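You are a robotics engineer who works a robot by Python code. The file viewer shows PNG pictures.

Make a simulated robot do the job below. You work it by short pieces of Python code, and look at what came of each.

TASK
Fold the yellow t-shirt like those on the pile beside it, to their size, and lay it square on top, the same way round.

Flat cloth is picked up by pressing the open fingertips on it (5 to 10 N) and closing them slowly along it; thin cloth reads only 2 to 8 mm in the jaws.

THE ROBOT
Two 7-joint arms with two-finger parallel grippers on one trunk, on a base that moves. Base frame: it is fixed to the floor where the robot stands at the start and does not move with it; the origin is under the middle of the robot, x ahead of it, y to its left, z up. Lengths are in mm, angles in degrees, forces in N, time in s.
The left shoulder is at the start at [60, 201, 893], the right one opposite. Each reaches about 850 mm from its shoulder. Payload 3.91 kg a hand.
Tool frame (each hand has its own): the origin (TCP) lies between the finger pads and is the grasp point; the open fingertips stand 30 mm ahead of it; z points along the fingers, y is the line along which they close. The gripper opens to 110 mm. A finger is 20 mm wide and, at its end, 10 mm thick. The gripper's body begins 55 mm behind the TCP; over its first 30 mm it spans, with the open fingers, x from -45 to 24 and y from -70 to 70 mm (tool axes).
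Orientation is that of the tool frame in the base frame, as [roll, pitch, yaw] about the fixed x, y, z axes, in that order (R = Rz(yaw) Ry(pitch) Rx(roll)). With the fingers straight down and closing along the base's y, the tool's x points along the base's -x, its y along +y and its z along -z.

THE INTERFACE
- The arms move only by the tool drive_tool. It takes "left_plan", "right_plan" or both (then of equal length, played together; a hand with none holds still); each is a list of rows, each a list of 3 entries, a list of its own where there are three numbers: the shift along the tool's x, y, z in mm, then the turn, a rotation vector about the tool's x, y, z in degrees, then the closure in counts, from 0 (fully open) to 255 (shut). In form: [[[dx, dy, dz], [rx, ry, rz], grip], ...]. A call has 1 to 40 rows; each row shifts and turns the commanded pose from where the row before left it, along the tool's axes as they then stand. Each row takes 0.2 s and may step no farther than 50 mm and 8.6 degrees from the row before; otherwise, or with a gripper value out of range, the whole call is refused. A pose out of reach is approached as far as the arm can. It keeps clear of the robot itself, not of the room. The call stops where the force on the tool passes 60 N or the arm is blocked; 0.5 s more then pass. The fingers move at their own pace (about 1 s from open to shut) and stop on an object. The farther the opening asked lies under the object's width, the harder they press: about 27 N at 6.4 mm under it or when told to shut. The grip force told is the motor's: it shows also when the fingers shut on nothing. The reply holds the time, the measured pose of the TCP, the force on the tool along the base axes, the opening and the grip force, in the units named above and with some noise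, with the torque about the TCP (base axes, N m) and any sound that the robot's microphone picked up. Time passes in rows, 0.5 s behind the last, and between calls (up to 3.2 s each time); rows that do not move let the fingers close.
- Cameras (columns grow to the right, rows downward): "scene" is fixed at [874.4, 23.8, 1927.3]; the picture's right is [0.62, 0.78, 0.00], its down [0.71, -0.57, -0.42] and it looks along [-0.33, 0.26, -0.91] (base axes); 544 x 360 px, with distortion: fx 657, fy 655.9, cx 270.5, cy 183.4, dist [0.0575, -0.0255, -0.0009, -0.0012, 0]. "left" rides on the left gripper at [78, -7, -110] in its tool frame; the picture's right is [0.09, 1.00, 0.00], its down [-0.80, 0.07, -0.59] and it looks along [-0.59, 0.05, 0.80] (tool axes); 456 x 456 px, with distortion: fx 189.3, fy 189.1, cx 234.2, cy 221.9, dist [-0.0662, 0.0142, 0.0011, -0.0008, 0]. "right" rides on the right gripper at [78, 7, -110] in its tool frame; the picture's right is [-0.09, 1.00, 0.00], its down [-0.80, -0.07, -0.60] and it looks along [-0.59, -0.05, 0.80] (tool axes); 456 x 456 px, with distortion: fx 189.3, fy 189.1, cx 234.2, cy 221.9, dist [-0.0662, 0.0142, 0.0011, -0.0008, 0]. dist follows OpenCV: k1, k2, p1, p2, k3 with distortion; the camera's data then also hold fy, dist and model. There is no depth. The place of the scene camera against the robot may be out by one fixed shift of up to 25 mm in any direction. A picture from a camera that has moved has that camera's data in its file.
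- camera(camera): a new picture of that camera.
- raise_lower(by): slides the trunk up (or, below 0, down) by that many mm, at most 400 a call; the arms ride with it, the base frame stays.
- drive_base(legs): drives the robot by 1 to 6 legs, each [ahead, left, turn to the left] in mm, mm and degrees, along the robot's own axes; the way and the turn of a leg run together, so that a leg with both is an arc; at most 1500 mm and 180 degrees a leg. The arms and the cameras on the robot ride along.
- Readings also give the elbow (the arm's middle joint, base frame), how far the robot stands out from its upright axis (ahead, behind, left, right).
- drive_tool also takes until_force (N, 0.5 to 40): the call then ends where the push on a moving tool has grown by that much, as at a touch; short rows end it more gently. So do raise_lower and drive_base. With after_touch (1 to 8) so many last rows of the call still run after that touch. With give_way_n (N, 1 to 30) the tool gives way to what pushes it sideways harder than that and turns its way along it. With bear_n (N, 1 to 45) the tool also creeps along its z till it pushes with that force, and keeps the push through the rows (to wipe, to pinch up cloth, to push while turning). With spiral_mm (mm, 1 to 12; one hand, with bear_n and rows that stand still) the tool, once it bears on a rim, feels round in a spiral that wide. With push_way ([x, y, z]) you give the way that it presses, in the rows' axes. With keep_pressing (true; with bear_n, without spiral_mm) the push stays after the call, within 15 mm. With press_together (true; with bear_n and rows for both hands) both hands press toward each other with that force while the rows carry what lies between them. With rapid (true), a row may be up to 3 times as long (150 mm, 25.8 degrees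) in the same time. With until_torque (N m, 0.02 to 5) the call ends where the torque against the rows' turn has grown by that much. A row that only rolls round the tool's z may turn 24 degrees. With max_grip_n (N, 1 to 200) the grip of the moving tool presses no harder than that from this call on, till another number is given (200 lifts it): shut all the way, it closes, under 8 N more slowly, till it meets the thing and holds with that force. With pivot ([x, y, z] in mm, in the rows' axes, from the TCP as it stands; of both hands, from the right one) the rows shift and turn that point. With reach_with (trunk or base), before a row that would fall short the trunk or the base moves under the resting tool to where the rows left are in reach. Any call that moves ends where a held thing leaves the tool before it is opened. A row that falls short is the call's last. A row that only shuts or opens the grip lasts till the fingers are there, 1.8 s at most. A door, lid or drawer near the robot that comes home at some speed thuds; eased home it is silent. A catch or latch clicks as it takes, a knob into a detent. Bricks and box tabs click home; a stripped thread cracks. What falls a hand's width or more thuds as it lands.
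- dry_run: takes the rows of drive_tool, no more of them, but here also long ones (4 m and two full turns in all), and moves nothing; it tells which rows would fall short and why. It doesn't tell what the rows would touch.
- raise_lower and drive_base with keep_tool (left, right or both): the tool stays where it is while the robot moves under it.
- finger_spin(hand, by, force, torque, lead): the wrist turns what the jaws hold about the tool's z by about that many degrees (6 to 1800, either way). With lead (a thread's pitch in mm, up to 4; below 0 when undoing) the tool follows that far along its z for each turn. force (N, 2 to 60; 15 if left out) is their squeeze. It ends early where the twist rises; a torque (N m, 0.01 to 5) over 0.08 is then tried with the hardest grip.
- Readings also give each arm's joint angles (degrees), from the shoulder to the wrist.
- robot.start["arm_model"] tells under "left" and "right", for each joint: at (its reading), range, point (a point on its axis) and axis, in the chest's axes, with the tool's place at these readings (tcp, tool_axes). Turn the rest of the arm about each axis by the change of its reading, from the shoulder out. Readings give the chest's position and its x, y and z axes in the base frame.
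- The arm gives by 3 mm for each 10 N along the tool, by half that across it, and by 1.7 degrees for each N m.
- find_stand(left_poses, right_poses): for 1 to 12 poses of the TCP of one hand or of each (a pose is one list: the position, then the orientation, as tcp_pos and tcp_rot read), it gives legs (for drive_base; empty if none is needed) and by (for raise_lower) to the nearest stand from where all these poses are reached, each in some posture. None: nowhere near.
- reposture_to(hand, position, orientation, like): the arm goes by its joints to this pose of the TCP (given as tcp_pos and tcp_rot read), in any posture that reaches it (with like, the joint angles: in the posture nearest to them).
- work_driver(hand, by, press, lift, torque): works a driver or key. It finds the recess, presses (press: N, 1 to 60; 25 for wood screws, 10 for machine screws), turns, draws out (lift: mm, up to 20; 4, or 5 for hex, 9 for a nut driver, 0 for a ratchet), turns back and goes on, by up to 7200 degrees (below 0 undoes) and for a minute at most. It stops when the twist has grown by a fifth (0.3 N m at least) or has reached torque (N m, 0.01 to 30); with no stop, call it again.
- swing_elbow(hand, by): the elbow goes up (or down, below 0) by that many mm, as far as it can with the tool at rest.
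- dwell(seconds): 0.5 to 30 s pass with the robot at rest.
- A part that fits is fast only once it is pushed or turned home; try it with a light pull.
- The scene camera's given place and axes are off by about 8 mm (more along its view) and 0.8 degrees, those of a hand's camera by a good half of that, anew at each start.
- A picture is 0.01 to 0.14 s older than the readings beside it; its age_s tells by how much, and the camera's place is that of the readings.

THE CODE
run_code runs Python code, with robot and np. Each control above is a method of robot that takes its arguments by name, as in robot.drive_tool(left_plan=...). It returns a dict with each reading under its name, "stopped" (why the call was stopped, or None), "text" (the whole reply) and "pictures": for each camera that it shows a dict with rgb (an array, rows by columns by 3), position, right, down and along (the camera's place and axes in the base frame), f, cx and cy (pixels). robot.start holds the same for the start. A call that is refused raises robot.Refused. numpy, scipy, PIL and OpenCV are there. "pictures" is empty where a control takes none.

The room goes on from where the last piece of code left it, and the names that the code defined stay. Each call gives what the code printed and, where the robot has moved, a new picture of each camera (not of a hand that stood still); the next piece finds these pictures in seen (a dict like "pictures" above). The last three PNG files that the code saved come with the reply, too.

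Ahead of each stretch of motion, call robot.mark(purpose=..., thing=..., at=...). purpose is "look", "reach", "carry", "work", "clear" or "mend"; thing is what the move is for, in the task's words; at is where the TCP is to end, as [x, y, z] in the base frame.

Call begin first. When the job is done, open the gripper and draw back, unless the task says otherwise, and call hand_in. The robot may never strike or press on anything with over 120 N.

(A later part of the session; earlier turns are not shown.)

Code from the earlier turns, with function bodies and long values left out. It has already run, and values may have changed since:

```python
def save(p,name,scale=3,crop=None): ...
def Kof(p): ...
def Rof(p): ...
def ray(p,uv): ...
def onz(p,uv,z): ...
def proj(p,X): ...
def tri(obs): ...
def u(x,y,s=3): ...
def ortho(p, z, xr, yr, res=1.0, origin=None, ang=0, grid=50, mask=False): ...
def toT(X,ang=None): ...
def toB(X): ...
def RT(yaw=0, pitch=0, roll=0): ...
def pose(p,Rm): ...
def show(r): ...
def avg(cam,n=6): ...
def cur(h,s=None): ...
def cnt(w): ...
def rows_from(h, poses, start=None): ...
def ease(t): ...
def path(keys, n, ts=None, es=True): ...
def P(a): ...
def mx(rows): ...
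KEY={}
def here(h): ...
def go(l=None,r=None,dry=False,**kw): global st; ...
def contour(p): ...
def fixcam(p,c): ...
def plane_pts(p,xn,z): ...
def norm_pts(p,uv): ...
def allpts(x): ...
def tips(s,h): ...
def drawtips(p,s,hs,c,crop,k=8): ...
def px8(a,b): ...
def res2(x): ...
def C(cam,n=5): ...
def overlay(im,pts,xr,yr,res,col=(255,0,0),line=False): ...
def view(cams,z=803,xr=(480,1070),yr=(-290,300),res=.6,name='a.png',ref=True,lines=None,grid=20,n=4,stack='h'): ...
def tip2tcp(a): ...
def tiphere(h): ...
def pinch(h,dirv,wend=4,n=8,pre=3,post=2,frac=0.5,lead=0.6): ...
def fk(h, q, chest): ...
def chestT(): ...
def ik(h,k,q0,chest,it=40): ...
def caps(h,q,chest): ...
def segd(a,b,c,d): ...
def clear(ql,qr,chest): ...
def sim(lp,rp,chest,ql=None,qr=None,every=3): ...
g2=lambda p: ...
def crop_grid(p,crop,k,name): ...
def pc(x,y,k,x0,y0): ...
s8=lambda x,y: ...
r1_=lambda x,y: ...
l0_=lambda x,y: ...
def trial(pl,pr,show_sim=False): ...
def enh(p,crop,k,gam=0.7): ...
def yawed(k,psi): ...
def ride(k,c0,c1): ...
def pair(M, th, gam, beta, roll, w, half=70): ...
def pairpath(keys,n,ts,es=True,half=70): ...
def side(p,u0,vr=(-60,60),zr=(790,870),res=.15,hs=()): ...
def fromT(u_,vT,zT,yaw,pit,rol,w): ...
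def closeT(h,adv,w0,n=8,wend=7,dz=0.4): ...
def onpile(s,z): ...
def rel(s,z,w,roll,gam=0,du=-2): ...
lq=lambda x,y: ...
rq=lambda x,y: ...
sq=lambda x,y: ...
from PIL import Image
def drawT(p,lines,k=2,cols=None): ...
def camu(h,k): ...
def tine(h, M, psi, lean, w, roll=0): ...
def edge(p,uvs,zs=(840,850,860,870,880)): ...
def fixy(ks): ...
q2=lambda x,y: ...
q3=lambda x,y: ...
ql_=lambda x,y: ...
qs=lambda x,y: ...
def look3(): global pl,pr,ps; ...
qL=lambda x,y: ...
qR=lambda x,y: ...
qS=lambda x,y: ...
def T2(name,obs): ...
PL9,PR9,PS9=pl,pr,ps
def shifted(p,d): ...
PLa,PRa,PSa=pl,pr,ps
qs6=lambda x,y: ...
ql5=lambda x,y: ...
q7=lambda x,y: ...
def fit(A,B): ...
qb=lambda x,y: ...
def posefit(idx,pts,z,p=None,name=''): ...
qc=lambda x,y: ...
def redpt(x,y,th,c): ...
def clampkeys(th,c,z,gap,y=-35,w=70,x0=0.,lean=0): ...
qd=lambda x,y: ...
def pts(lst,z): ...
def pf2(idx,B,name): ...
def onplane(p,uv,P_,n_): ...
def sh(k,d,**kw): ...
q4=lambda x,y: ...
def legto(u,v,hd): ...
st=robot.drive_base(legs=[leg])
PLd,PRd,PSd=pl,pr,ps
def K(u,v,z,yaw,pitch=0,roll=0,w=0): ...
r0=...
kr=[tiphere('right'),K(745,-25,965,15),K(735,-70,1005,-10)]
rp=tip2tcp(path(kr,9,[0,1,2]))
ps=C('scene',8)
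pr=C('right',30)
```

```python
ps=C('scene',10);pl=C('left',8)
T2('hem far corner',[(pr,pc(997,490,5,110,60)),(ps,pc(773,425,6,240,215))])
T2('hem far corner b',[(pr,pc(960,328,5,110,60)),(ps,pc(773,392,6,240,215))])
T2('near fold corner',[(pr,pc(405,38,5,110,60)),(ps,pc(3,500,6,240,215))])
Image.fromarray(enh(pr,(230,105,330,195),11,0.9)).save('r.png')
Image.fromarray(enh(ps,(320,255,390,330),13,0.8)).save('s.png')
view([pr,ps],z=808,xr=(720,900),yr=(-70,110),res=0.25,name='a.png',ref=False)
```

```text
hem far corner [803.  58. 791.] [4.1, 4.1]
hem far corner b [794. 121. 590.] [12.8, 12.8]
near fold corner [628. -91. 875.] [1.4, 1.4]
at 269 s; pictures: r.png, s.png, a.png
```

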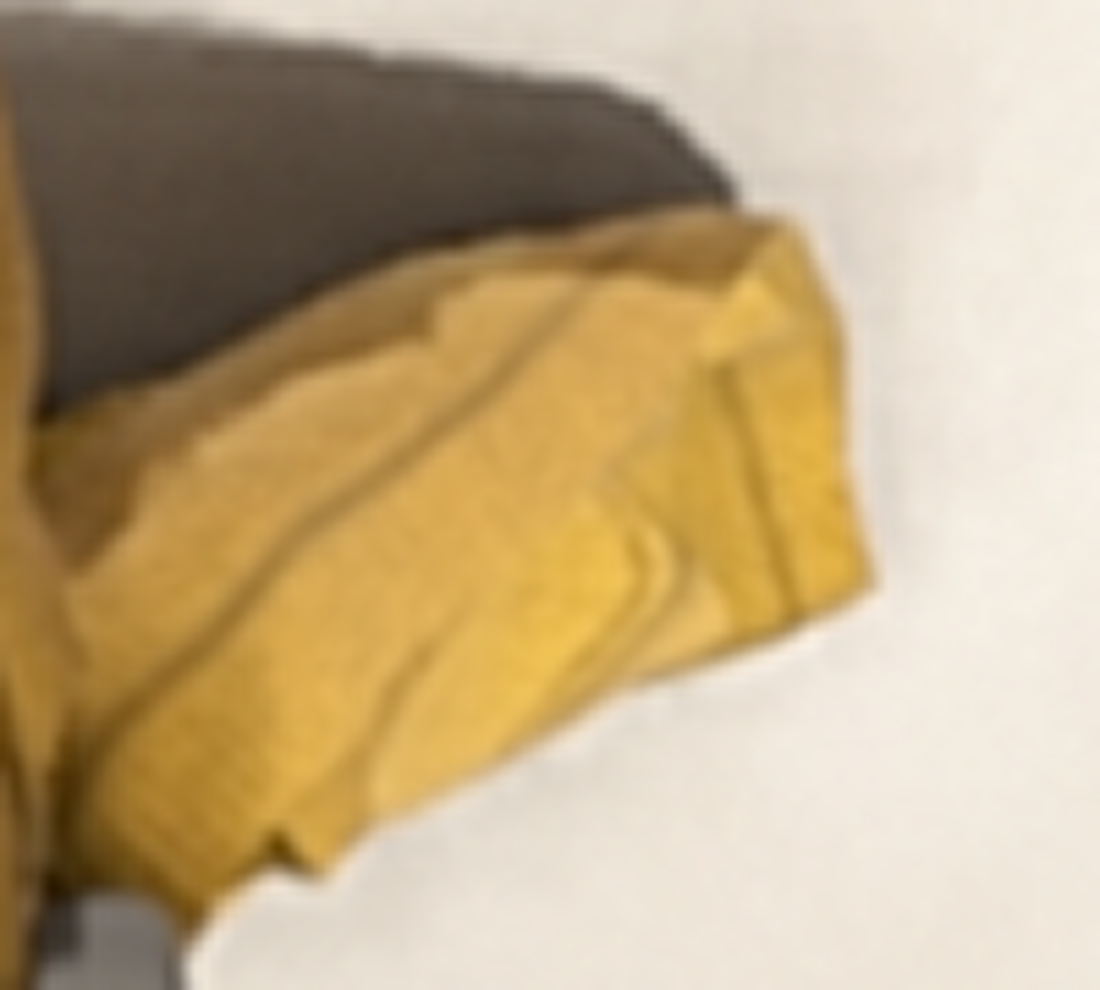

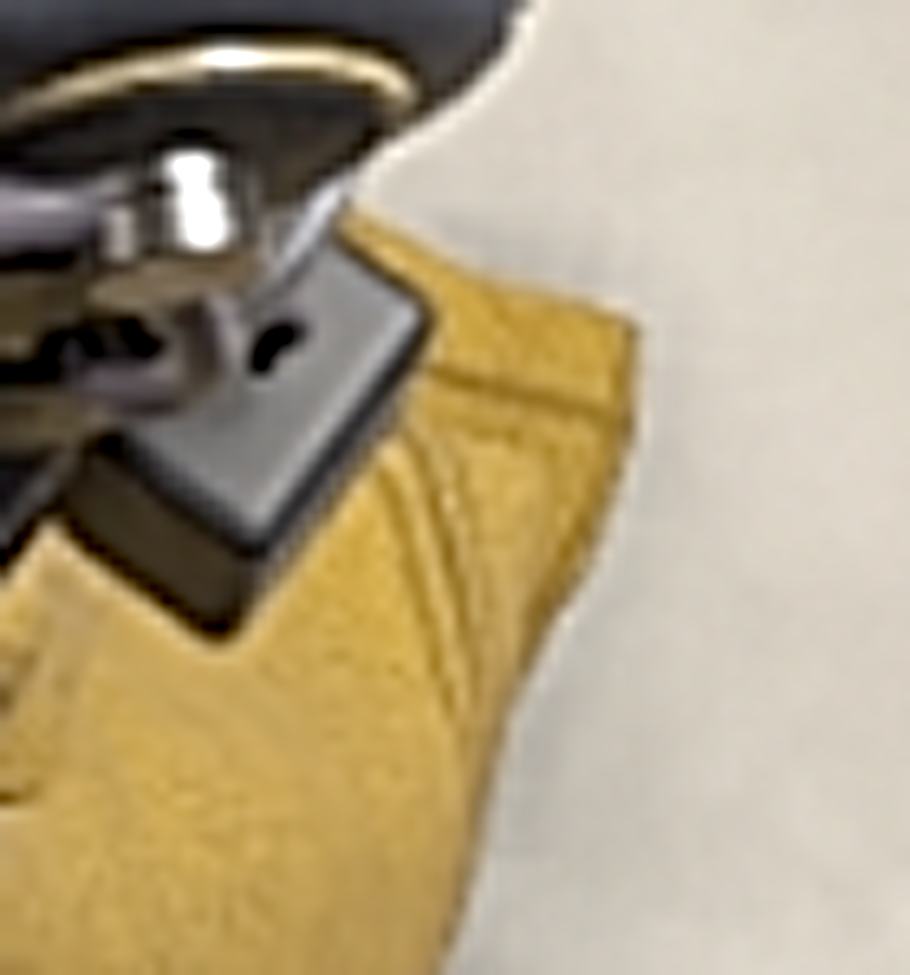

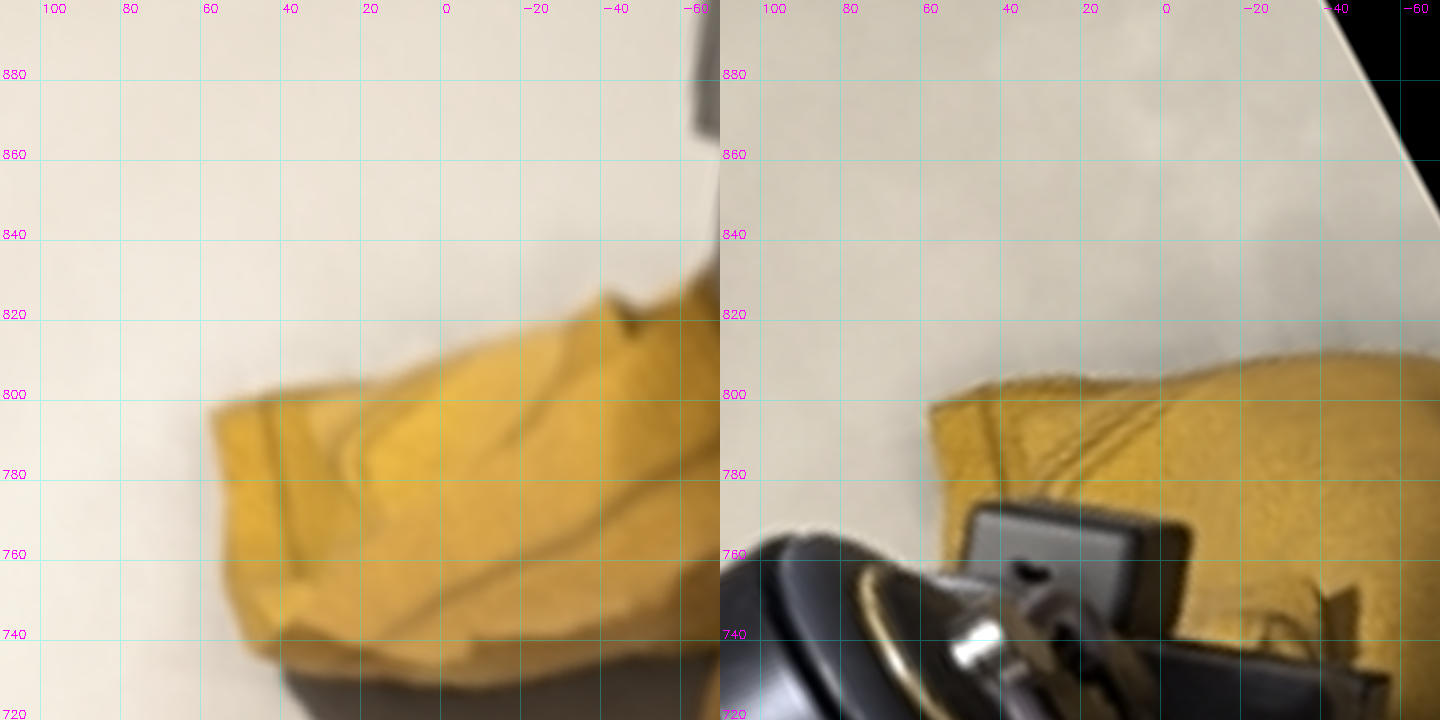

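```python
pl=C('left',10); pr=C('right',10); ps=C('scene',10)
Image.fromarray(enh(pl,(0,0,456,456),2.4,0.6)).save('l.png')
Image.fromarray(enh(pr,(0,0,456,456),2.4,0.6)).save('r.png')
Image.fromarray(enh(ps,(0,0,544,360),2.4,0.7)).save('s.png')
show(st)
```

```text
left T [733.5 238.8 943.5] rot [-179.9, -0.3, 113.1] F [-0.5, 0.0, 0.4] w 42.3 g 0.0 q [22.1, 37.3, 21.3, 106.9, -48.1, 47.0, -58.7]
right T [ 735.1  -70.2 1035.5] rot [-179.9, 0.1, -166.6] F [0.2, 0.1, -0.3] w 3.6 g 26.8 q [-26.8, 36.6, -4.2, 98.7, -19.8, 54.4, 46.1]
stopped None t 254.8 base [270.7, 103.4, 23.5] chest [269.9, 104.7, 1136.6] trunk [-581.0, 9.0]
at 276 s; pictures: l.png, r.png, s.png
```

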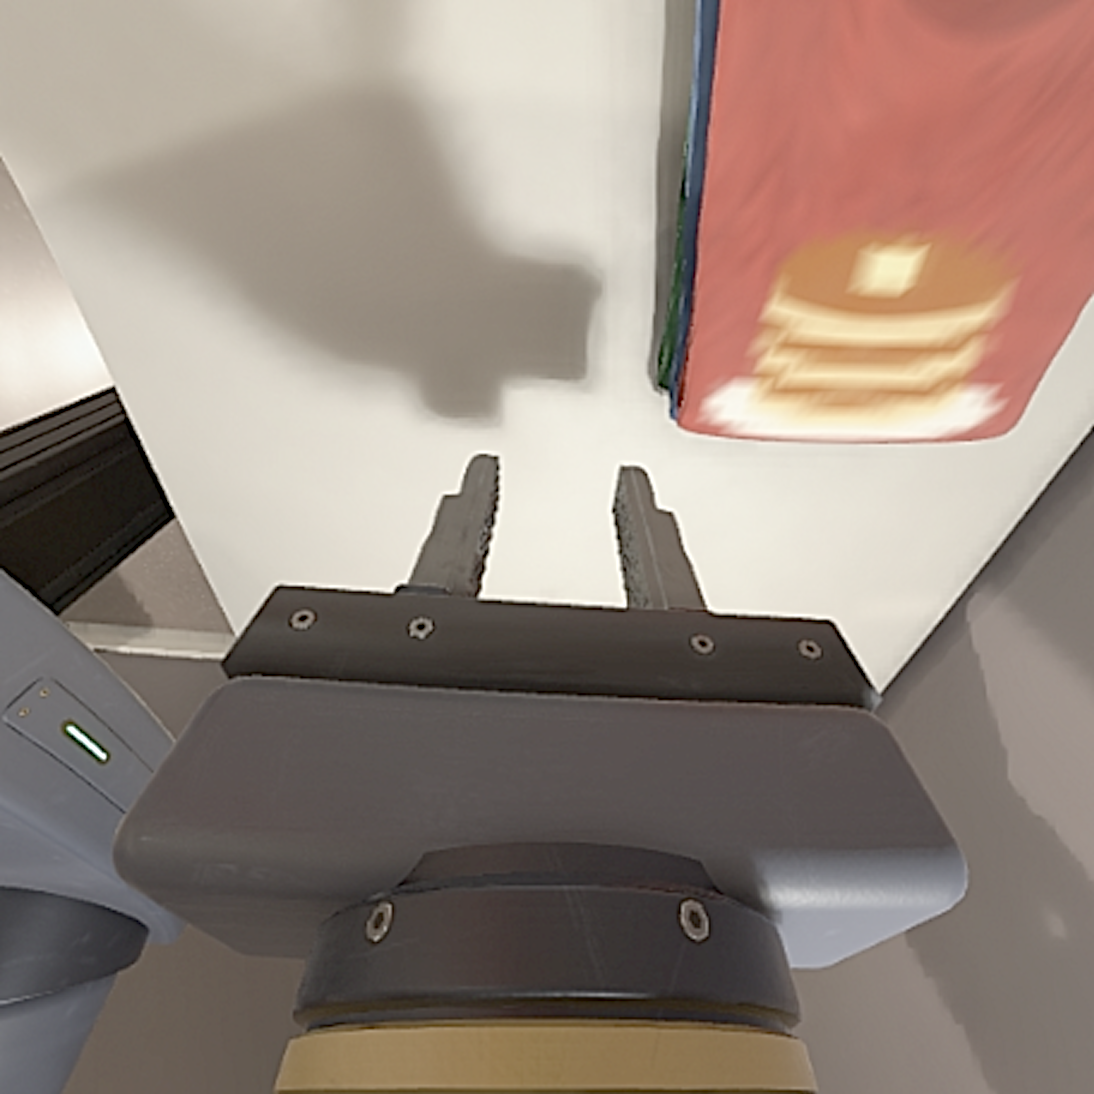

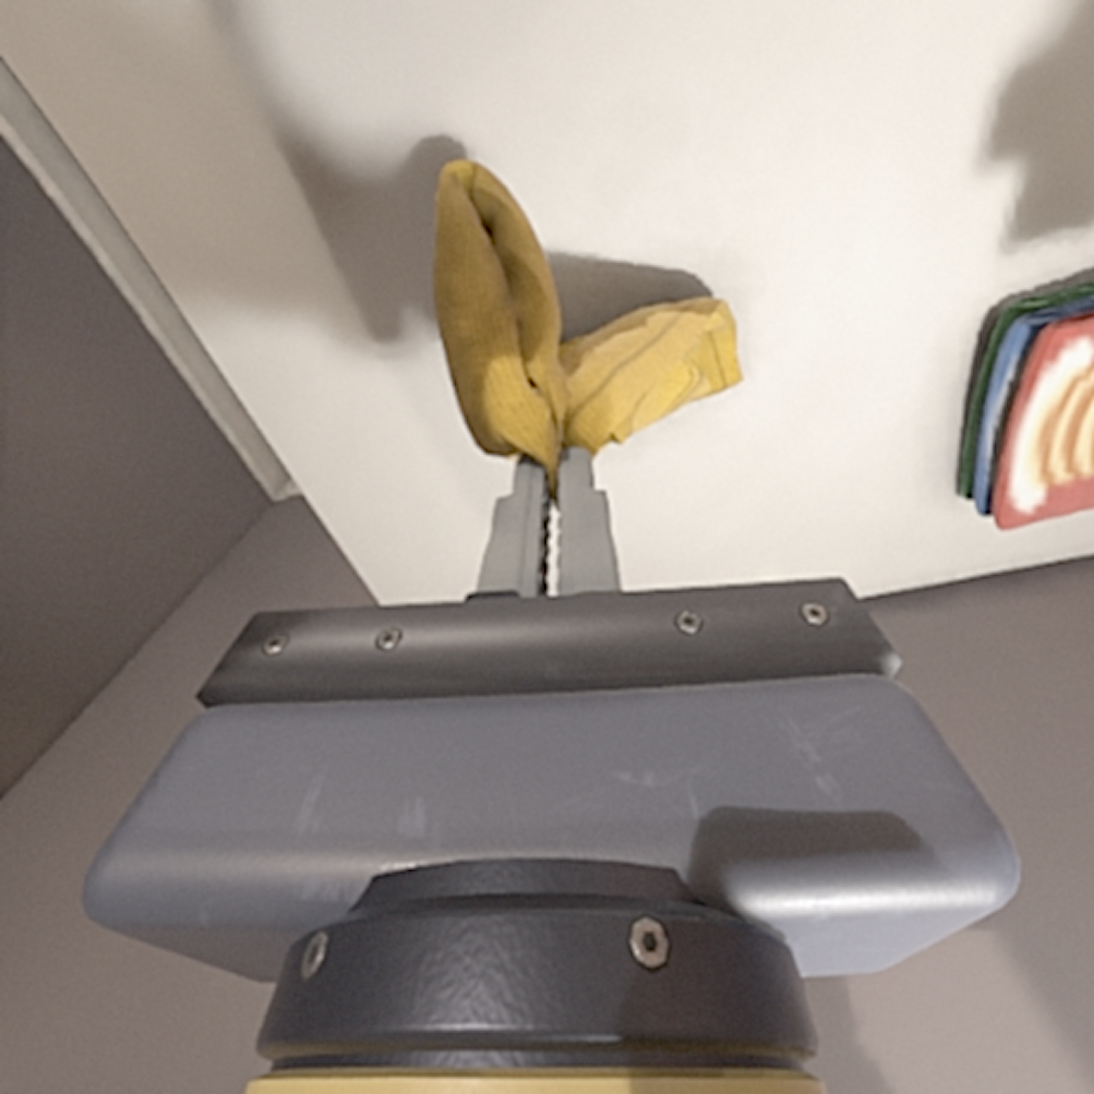

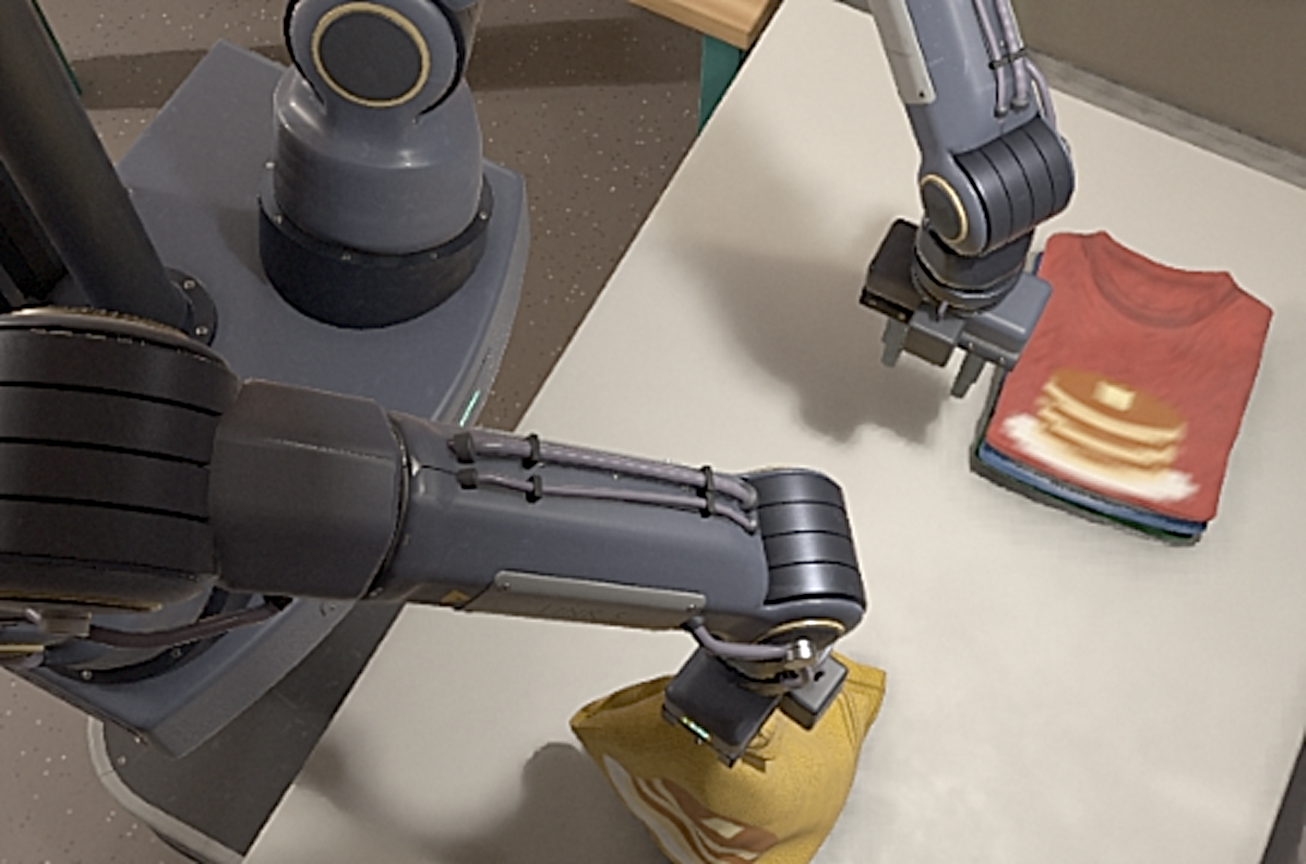

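```python
view([pr,ps],z=803,xr=(660,860),yr=(-80,100),res=.3,name='a.png',ref=False)
for roll in (0,-10,-20):
    lk=tip2tcp(K(783,43,803,-90,0,roll,42))
    lp=path([here('left'),lk+[0,10,50,0,0,0,0],lk],6)
    print(roll);sim(lp,[here('right')]*6,chestT(),every=5)
```

```text
0
0 err 0 0 (122, 'wrist', 'body') [ 17  41  21 105 -48  48 -53] [-27  37  -4  98 -20  54  46]
5 err 0 0 (13, 'wrist', 'body') [ -2  68  16  87 -55  44 -34] [-27  37  -4  98 -20  54  46]
-10
0 err 0 0 (131, 'wrist', 'body') [ 19  41  23 104 -47  47 -56] [-27  37  -4  98 -20  54  46]
5 err 0 0 (40, 'wrist', 'body') [  5  66  19  90 -50  37 -43] [-27  37  -4  98 -20  54  46]
-20
0 err 0 0 (140, 'wrist', 'body') [ 21  41  24 104 -45  46 -59] [-27  37  -4  98 -20  54  46]
5 err 0 0 (74, 'wrist', 'body') [ 13  67  24  91 -44  32 -54] [-27  37  -4  98 -20  54  46]
at 276 s; pictures: a.png
```

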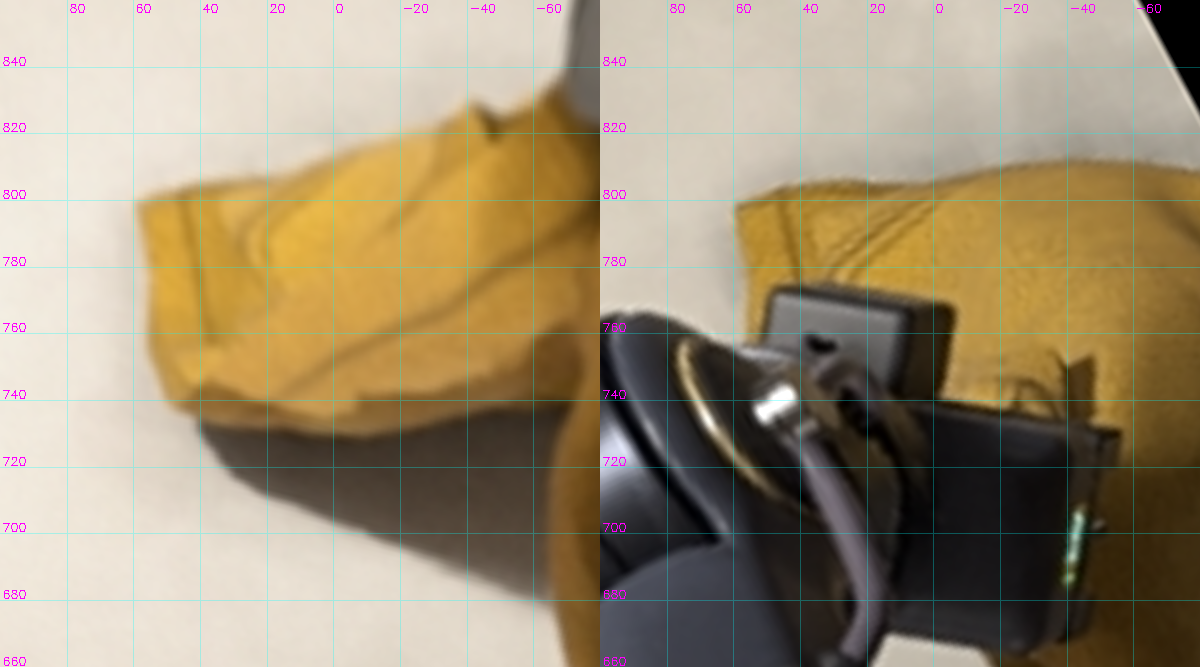

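```python
robot.mark(purpose='mend',thing='yellow t-shirt, far corner of the hem',at=list(toB([783,48,833])))
lk=tip2tcp(K(783,54,850,-90,0,-10,42))
lp=path([here('left'),K(760,140,925,-90,0,-6,42),lk],8)
go(lp)
pl=C('left',10); pr=C('right',10)
Image.fromarray(enh(pl,(100,60,380,300),4,0.6)).save('l.png')
view([pl,pr],z=803,xr=(660,860),yr=(-80,100),res=.3,name='a.png',ref=False)
```

```text
max step {'left_plan': (np.float64(31.4), np.float64(1.7))}
left T [783.1  59.4 880.4] rot [179.9, 10.1, 113.2] F [-1.1, 0.4, 0.3] w 42.3 g 0.1 q [6.6, 59.2, 22.7, 93.3, -48.0, 41.2, -44.4]
right T [ 735.2  -70.2 1035.4] rot [-179.9, 0.1, -166.6] F [0.0, 0.1, -0.3] w 3.6 g 27.0 q [-26.8, 36.7, -4.2, 98.8, -19.8, 54.3, 46.1]
stopped None t 278.7 base [270.7, 103.4, 23.5] chest [270.4, 104.4, 1137.1] trunk [-581.0, 9.0]
["left joints allow a turn about the tool's z of: [140.0, -290.0]"]
at 279 s; pictures: scene, left, l.png, a.png
```

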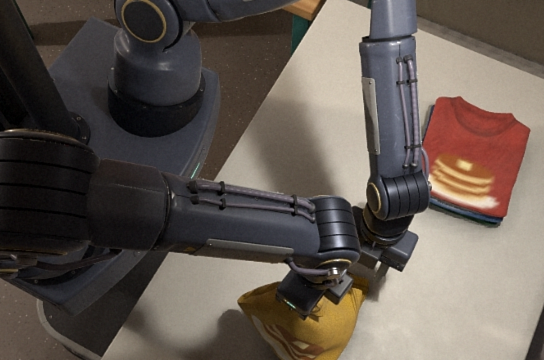

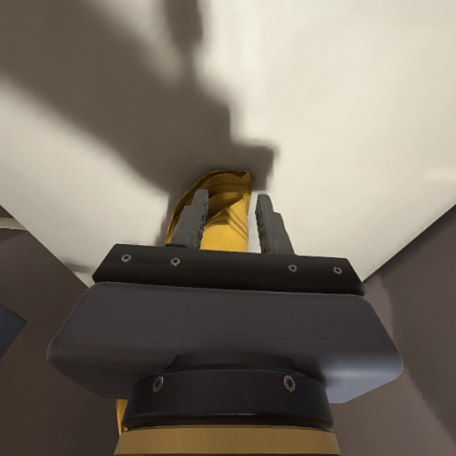

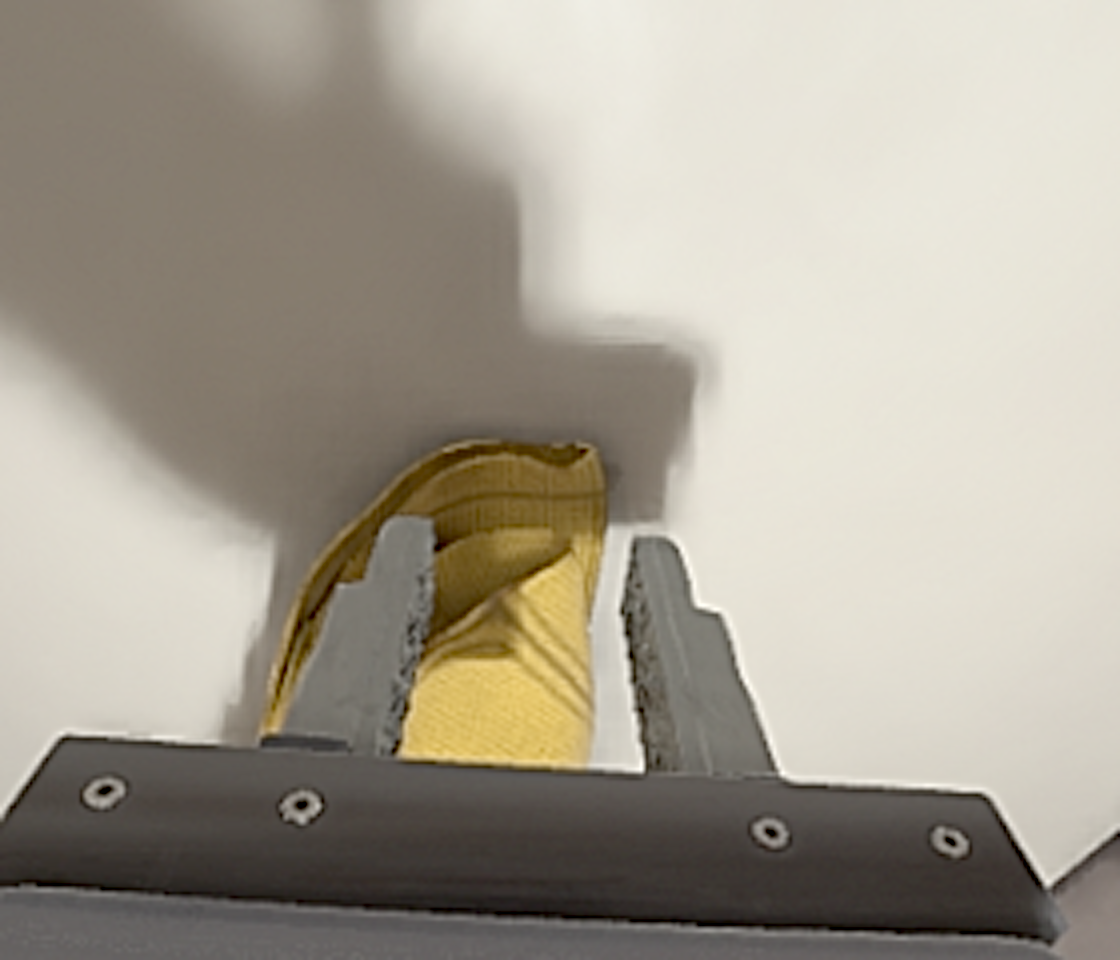

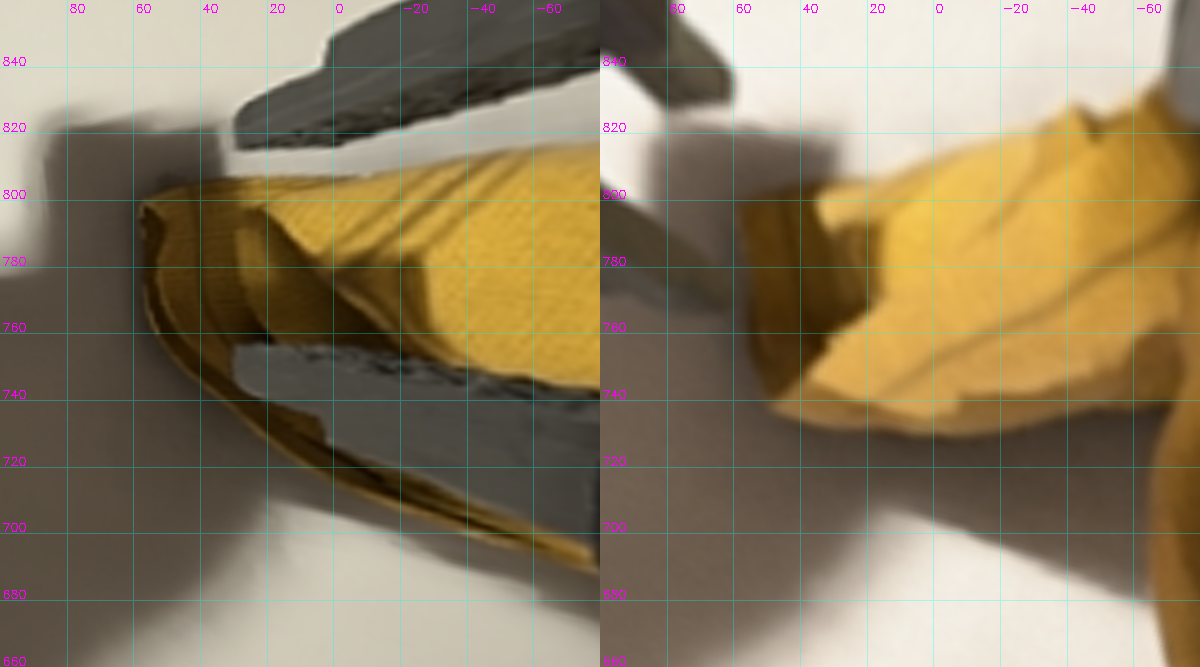

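```python
lk=tip2tcp(K(781,45,806,-90,0,-10,42))
lp=path([here('left'),lk],4)
go(lp)
rows=pinch('left',[0,0],n=7,pre=3,post=2)
go(rows,bear_n=6)
pl=C('left',10); pr=C('right',10)
Image.fromarray(enh(pl,(100,60,380,300),4,0.6)).save('l.png')
Image.fromarray(enh(pr,(160,40,400,240),4,0.6)).save('r.png')
```

```text
max step {'left_plan': (np.float64(14.0), np.float64(0.2))}
left T [780.9  50.2 835.3] rot [179.9, 10.1, 113.2] F [-0.5, 0.7, 0.2] w 42.3 g 0.1 q [5.2, 65.2, 19.2, 91.4, -50.7, 36.5, -42.4]
right T [ 735.2  -70.4 1035.4] rot [-179.9, 0.1, -166.6] F [-0.1, 0.2, -0.4] w 3.6 g 27.1 q [-26.8, 36.7, -4.2, 98.8, -19.8, 54.3, 46.1]
stopped None t 279.9 base [270.7, 103.4, 23.5] chest [270.5, 104.3, 1137.1] trunk [-581.0, 9.0]
["left joints allow a turn about the tool's z of: [140.0, -290.0]"]
max step {'left_plan': (np.float64(0.0), np.float64(0.2))}
left T [781.6  49.7 832.5] rot [-179.9, 9.7, 113.7] F [-0.7, 0.6, 6.1] w 5.3 g 3.7 q [4.8, 65.7, 18.9, 90.8, -50.6, 36.7, -42.0]
right T [ 735.1  -70.3 1035.4] rot [-179.9, 0.1, -166.6] F [0.1, 0.2, -0.4] w 3.6 g 27.3 q [-26.8, 36.7, -4.2, 98.8, -19.8, 54.3, 46.1]
stopped None t 288.9 base [270.7, 103.4, 23.5] chest [270.2, 104.2, 1137.1] trunk [-581.0, 9.0]
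["left joints allow a turn about the tool's z of: [140.0, -290.0]"]
at 289 s; pictures: scene, left, l.png, r.png
```

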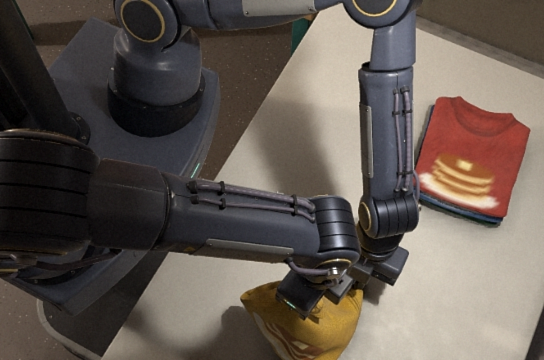

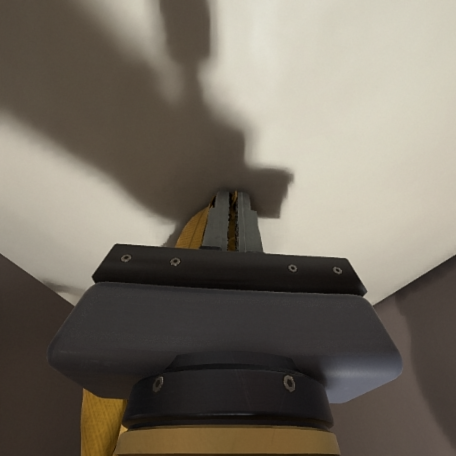

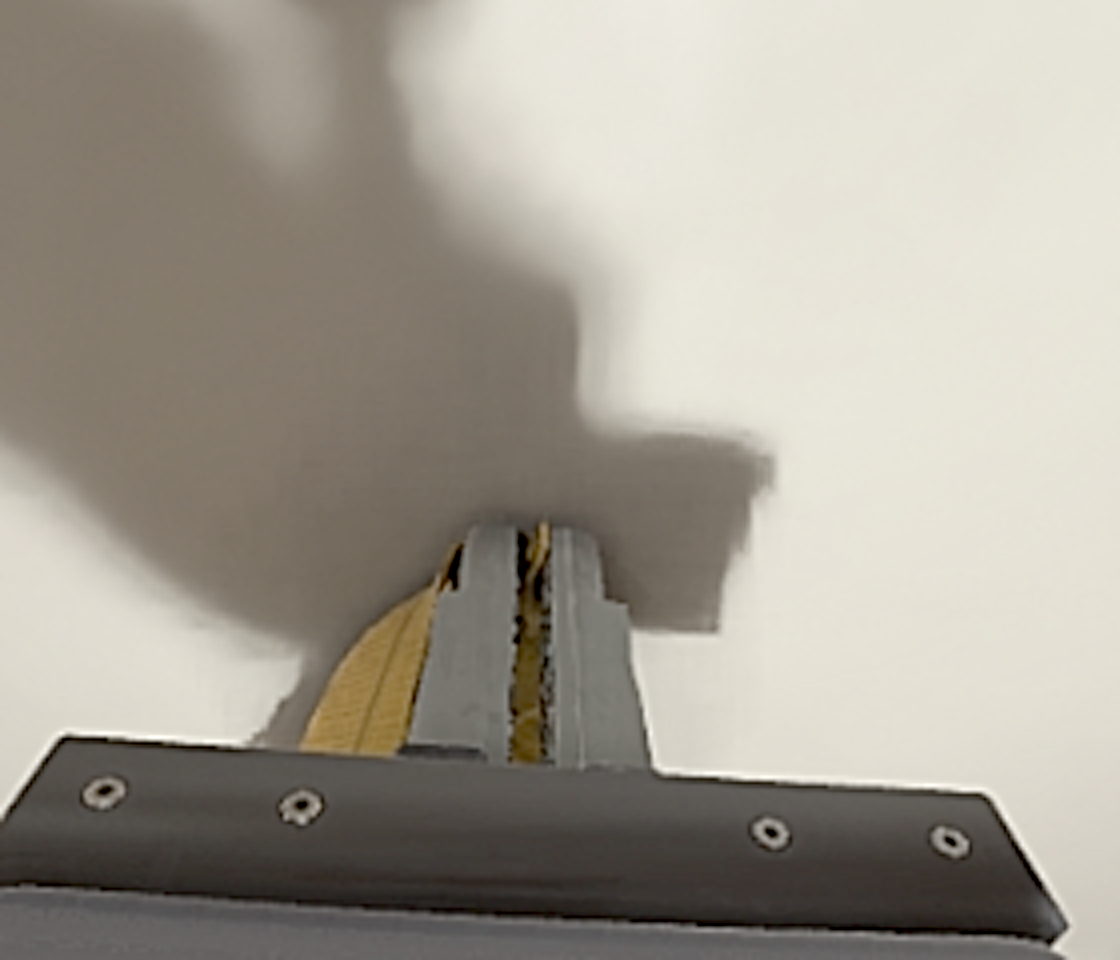

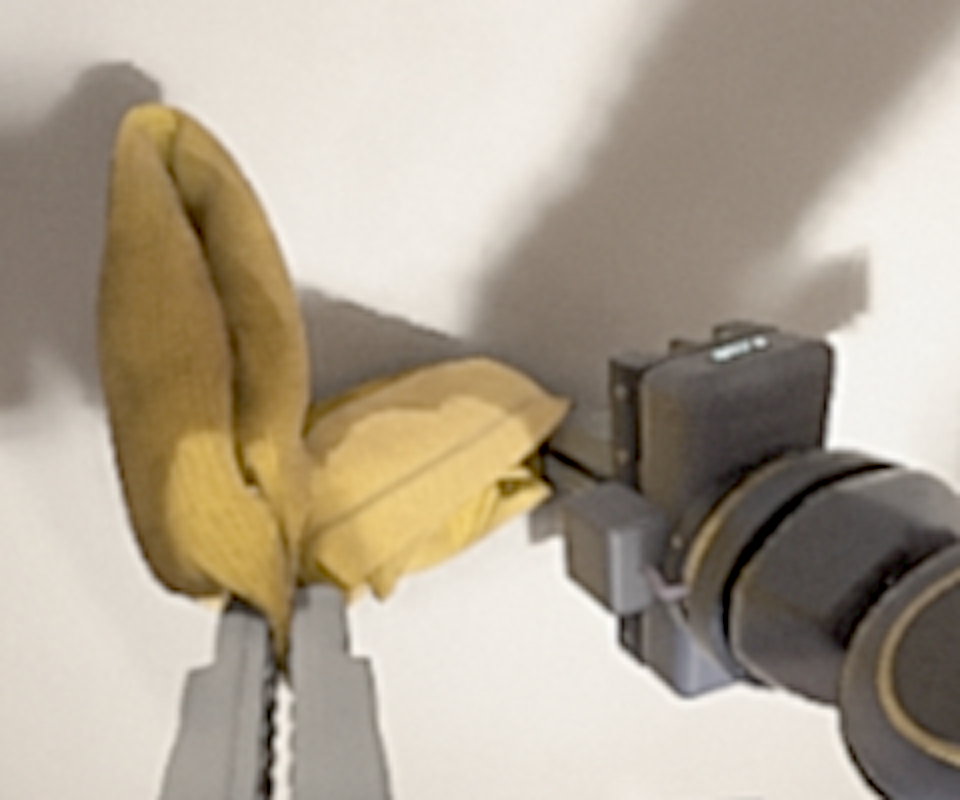

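```python
robot.mark(purpose='mend',thing='yellow t-shirt, part the hem from the shoulder',at=list(toB([735,240,1000])))
k0=here('left');k0[6]=0
lp=path([k0,k0+[0,3,25,0,0,0,0],K(752,150,965,-90,0,-10,0)],9)
lp=np.vstack([k0,lp])
go(lp)
lp=path([here('left'),K(738,240,1000,-90,0,-10,0)],6,es=False)
go(lp,until_force=4)
pl=C('left',6); pr=C('right',6); ps=C('scene',6)
Image.fromarray(enh(pr,(100,40,456,300),3,0.6)).save('r.png')
Image.fromarray(enh(ps,(200,150,480,360),4,0.7)).save('s.png')
```

```text
max step {'left_plan': (np.float64(25.4), np.float64(0.5))}
left T [751.8 150.9 963.1] rot [-179.9, 10.2, 113.2] F [-1.0, 0.4, -0.2] w 3.4 g 26.2 q [19.3, 41.1, 28.7, 103.3, -39.9, 47.5, -57.4]
right T [ 735.3  -70.  1035.4] rot [-179.9, 0.1, -166.6] F [-0.2, 0.1, -0.3] w 3.6 g 26.6 q [-26.8, 36.7, -4.2, 98.7, -19.8, 54.3, 46.1]
stopped None t 291.5 base [270.7, 103.4, 23.5] chest [270.1, 104.6, 1137.1] trunk [-581.0, 9.0]
["left joints allow a turn about the tool's z of: [130.0, -310.0]"]
max step {'left_plan': (np.float64(16.2), np.float64(0.3))}
left T [738.6 235.  997.9] rot [-180.0, 10.1, 113.2] F [0.5, -2.9, 0.0] w 3.4 g 27.1 q [31.8, 32.1, 31.8, 103.6, -33.7, 52.7, -72.5]
right T [ 735.4  -67.4 1035.6] rot [179.6, 0.0, -166.8] F [-1.2, 3.1, -0.7] w 3.6 g 27.3 q [-26.8, 36.8, -4.1, 98.6, -19.4, 54.1, 46.2]
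stopped stopped in row 6 (left hand): the force on the tool changed by as much as was asked; the commanded pose now lies on the row's line, as far along as the tool got t 296.2 base [270.7, 103.4, 23.5] chest [269.9, 104.8, 1137.1] trunk [-581.0, 9.0]
["left joints allow a turn about the tool's z of: [120.0, -320.0]", "stopped in row 6 (left hand): the force on the tool changed by as much as was asked; the commanded pose now lies on the row's line, as far along as the tool got"]
at 297 s; pictures: scene, left, r.png, s.png
```

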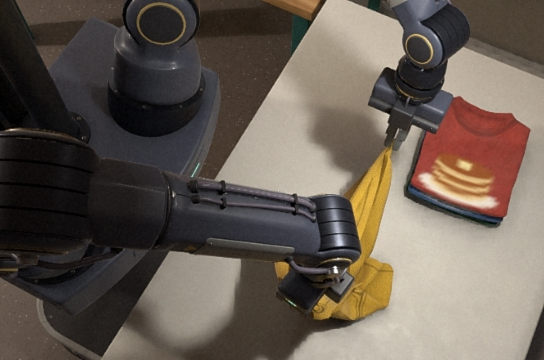

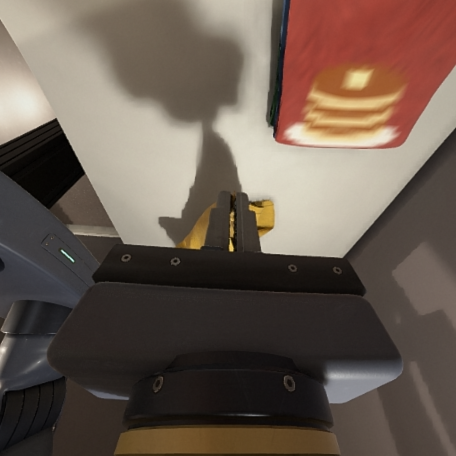

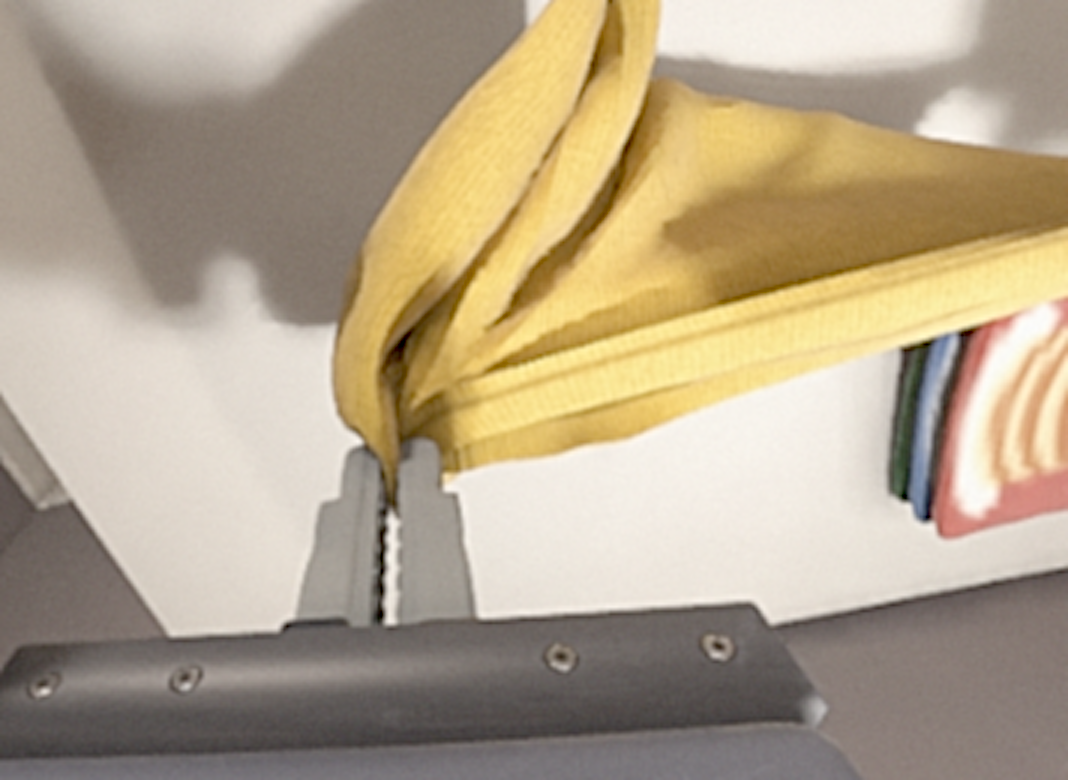

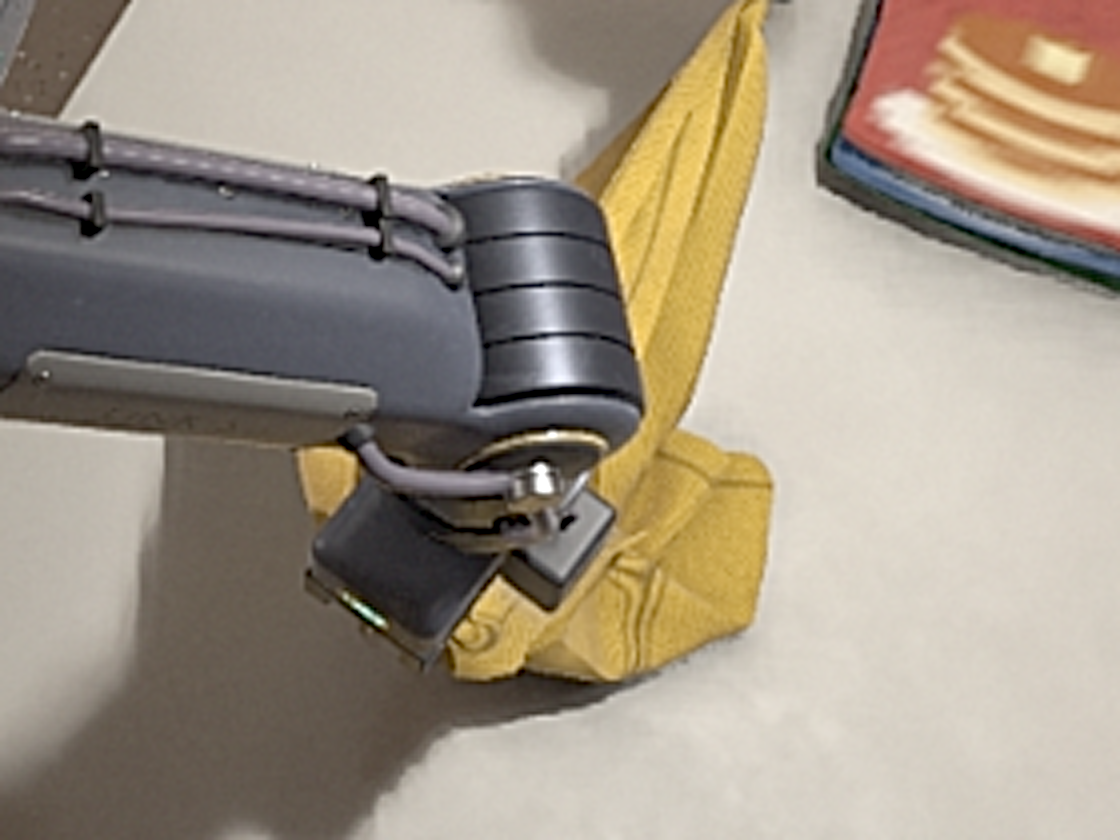

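```python
KEY['left']=here('left');KEY['left'][6]=0
k0=here('right');k0[6]=0
rp=path([k0,k0+[0,-60,0,0,0,0,0]],6,es=False)
rp=np.vstack([k0,k0,k0,rp])
go(None,rp,until_force=7,max_grip_n=4)
pl=C('left',6); pr=C('right',6); ps=C('scene',6)
Image.fromarray(enh(pr,(100,40,456,300),3,0.6)).save('r.png')
Image.fromarray(enh(ps,(200,150,480,360),4,0.7)).save('s.png')
```

```text
max step {'right_plan': (np.float64(10.0), np.float64(0.4))}
left T [738.6 235.8 997.7] rot [180.0, 9.9, 113.3] F [-0.9, 0.3, -0.2] w 3.4 g 27.6 q [31.7, 32.1, 31.7, 103.5, -33.9, 52.7, -72.4]
right T [ 734.9 -128.9 1035.8] rot [-180.0, 0.3, -166.8] F [-0.2, 0.3, -0.2] w 4.2 g 4.5 q [-21.0, 31.8, -5.9, 102.6, -20.7, 52.8, 39.5]
stopped None t 300.5 base [270.7, 103.4, 23.5] chest [269.9, 104.6, 1137.1] trunk [-581.0, 9.0]
["right joints allow a turn about the tool's z of: [200.0, -240.0]"]
at 301 s; pictures: scene, right, r.png, s.png
```

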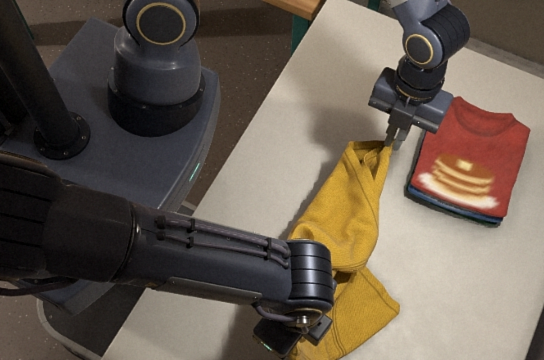

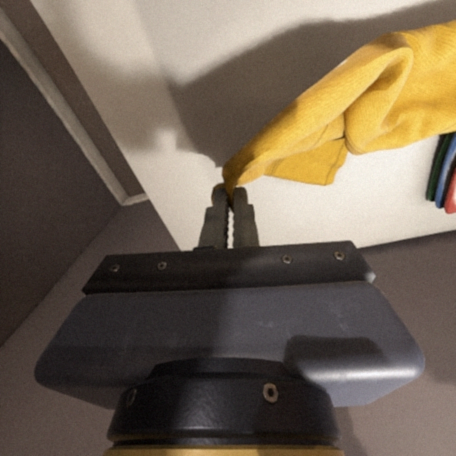

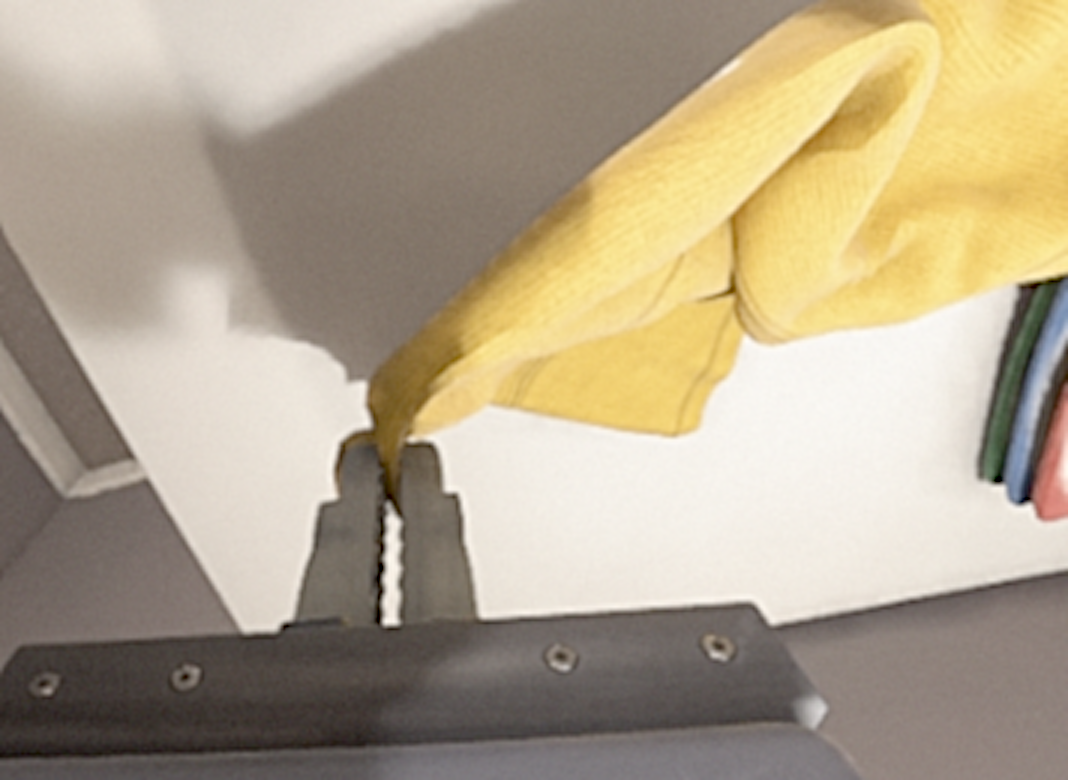

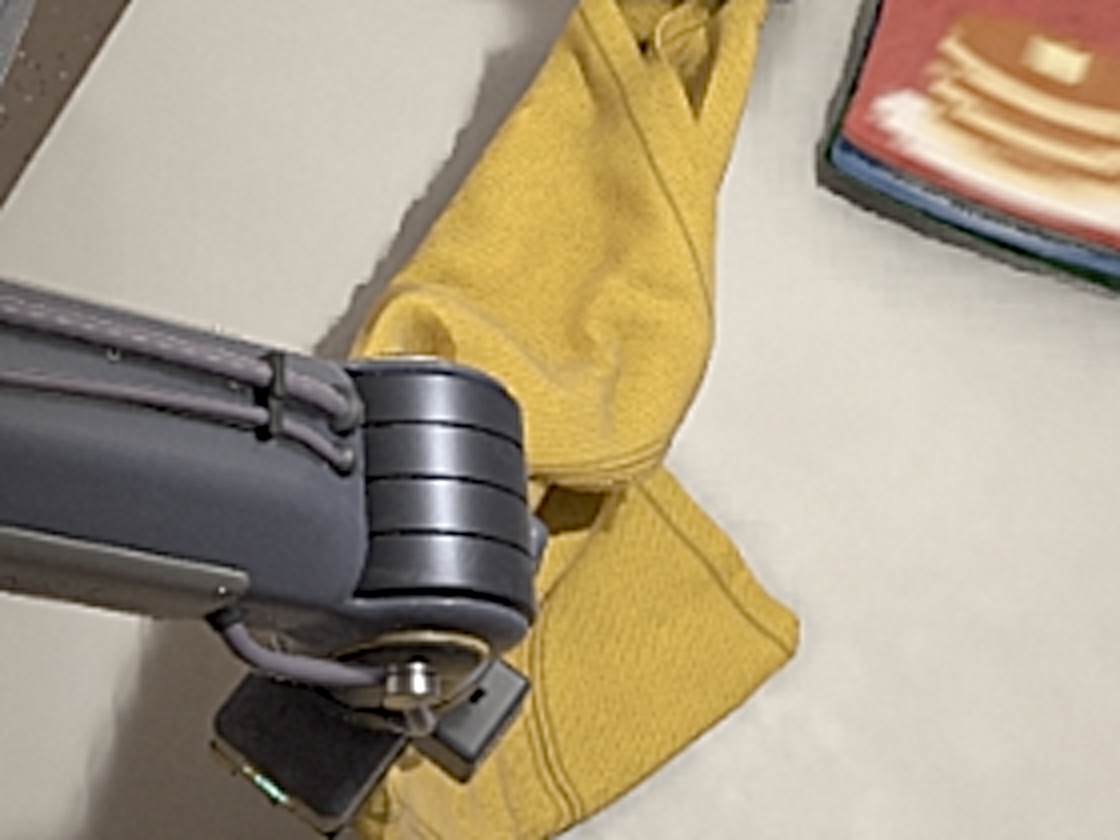

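```python
pl=C('left',10); pr=C('right',10); ps=C('scene',10)
Image.fromarray(enh(ps,(260,100,440,360),4.2,0.7)).save('s.png')
view([pr,ps],z=803,xr=(560,920),yr=(-220,280),res=.6,name='a.png',ref=False)
Image.fromarray(np.hstack([enh(pl,(110,60,380,280),3,0.6),enh(pr,(186,0,456,220),3,0.8)])).save('l.png')
```

```text
at 301 s; pictures: s.png, a.png, l.png
```

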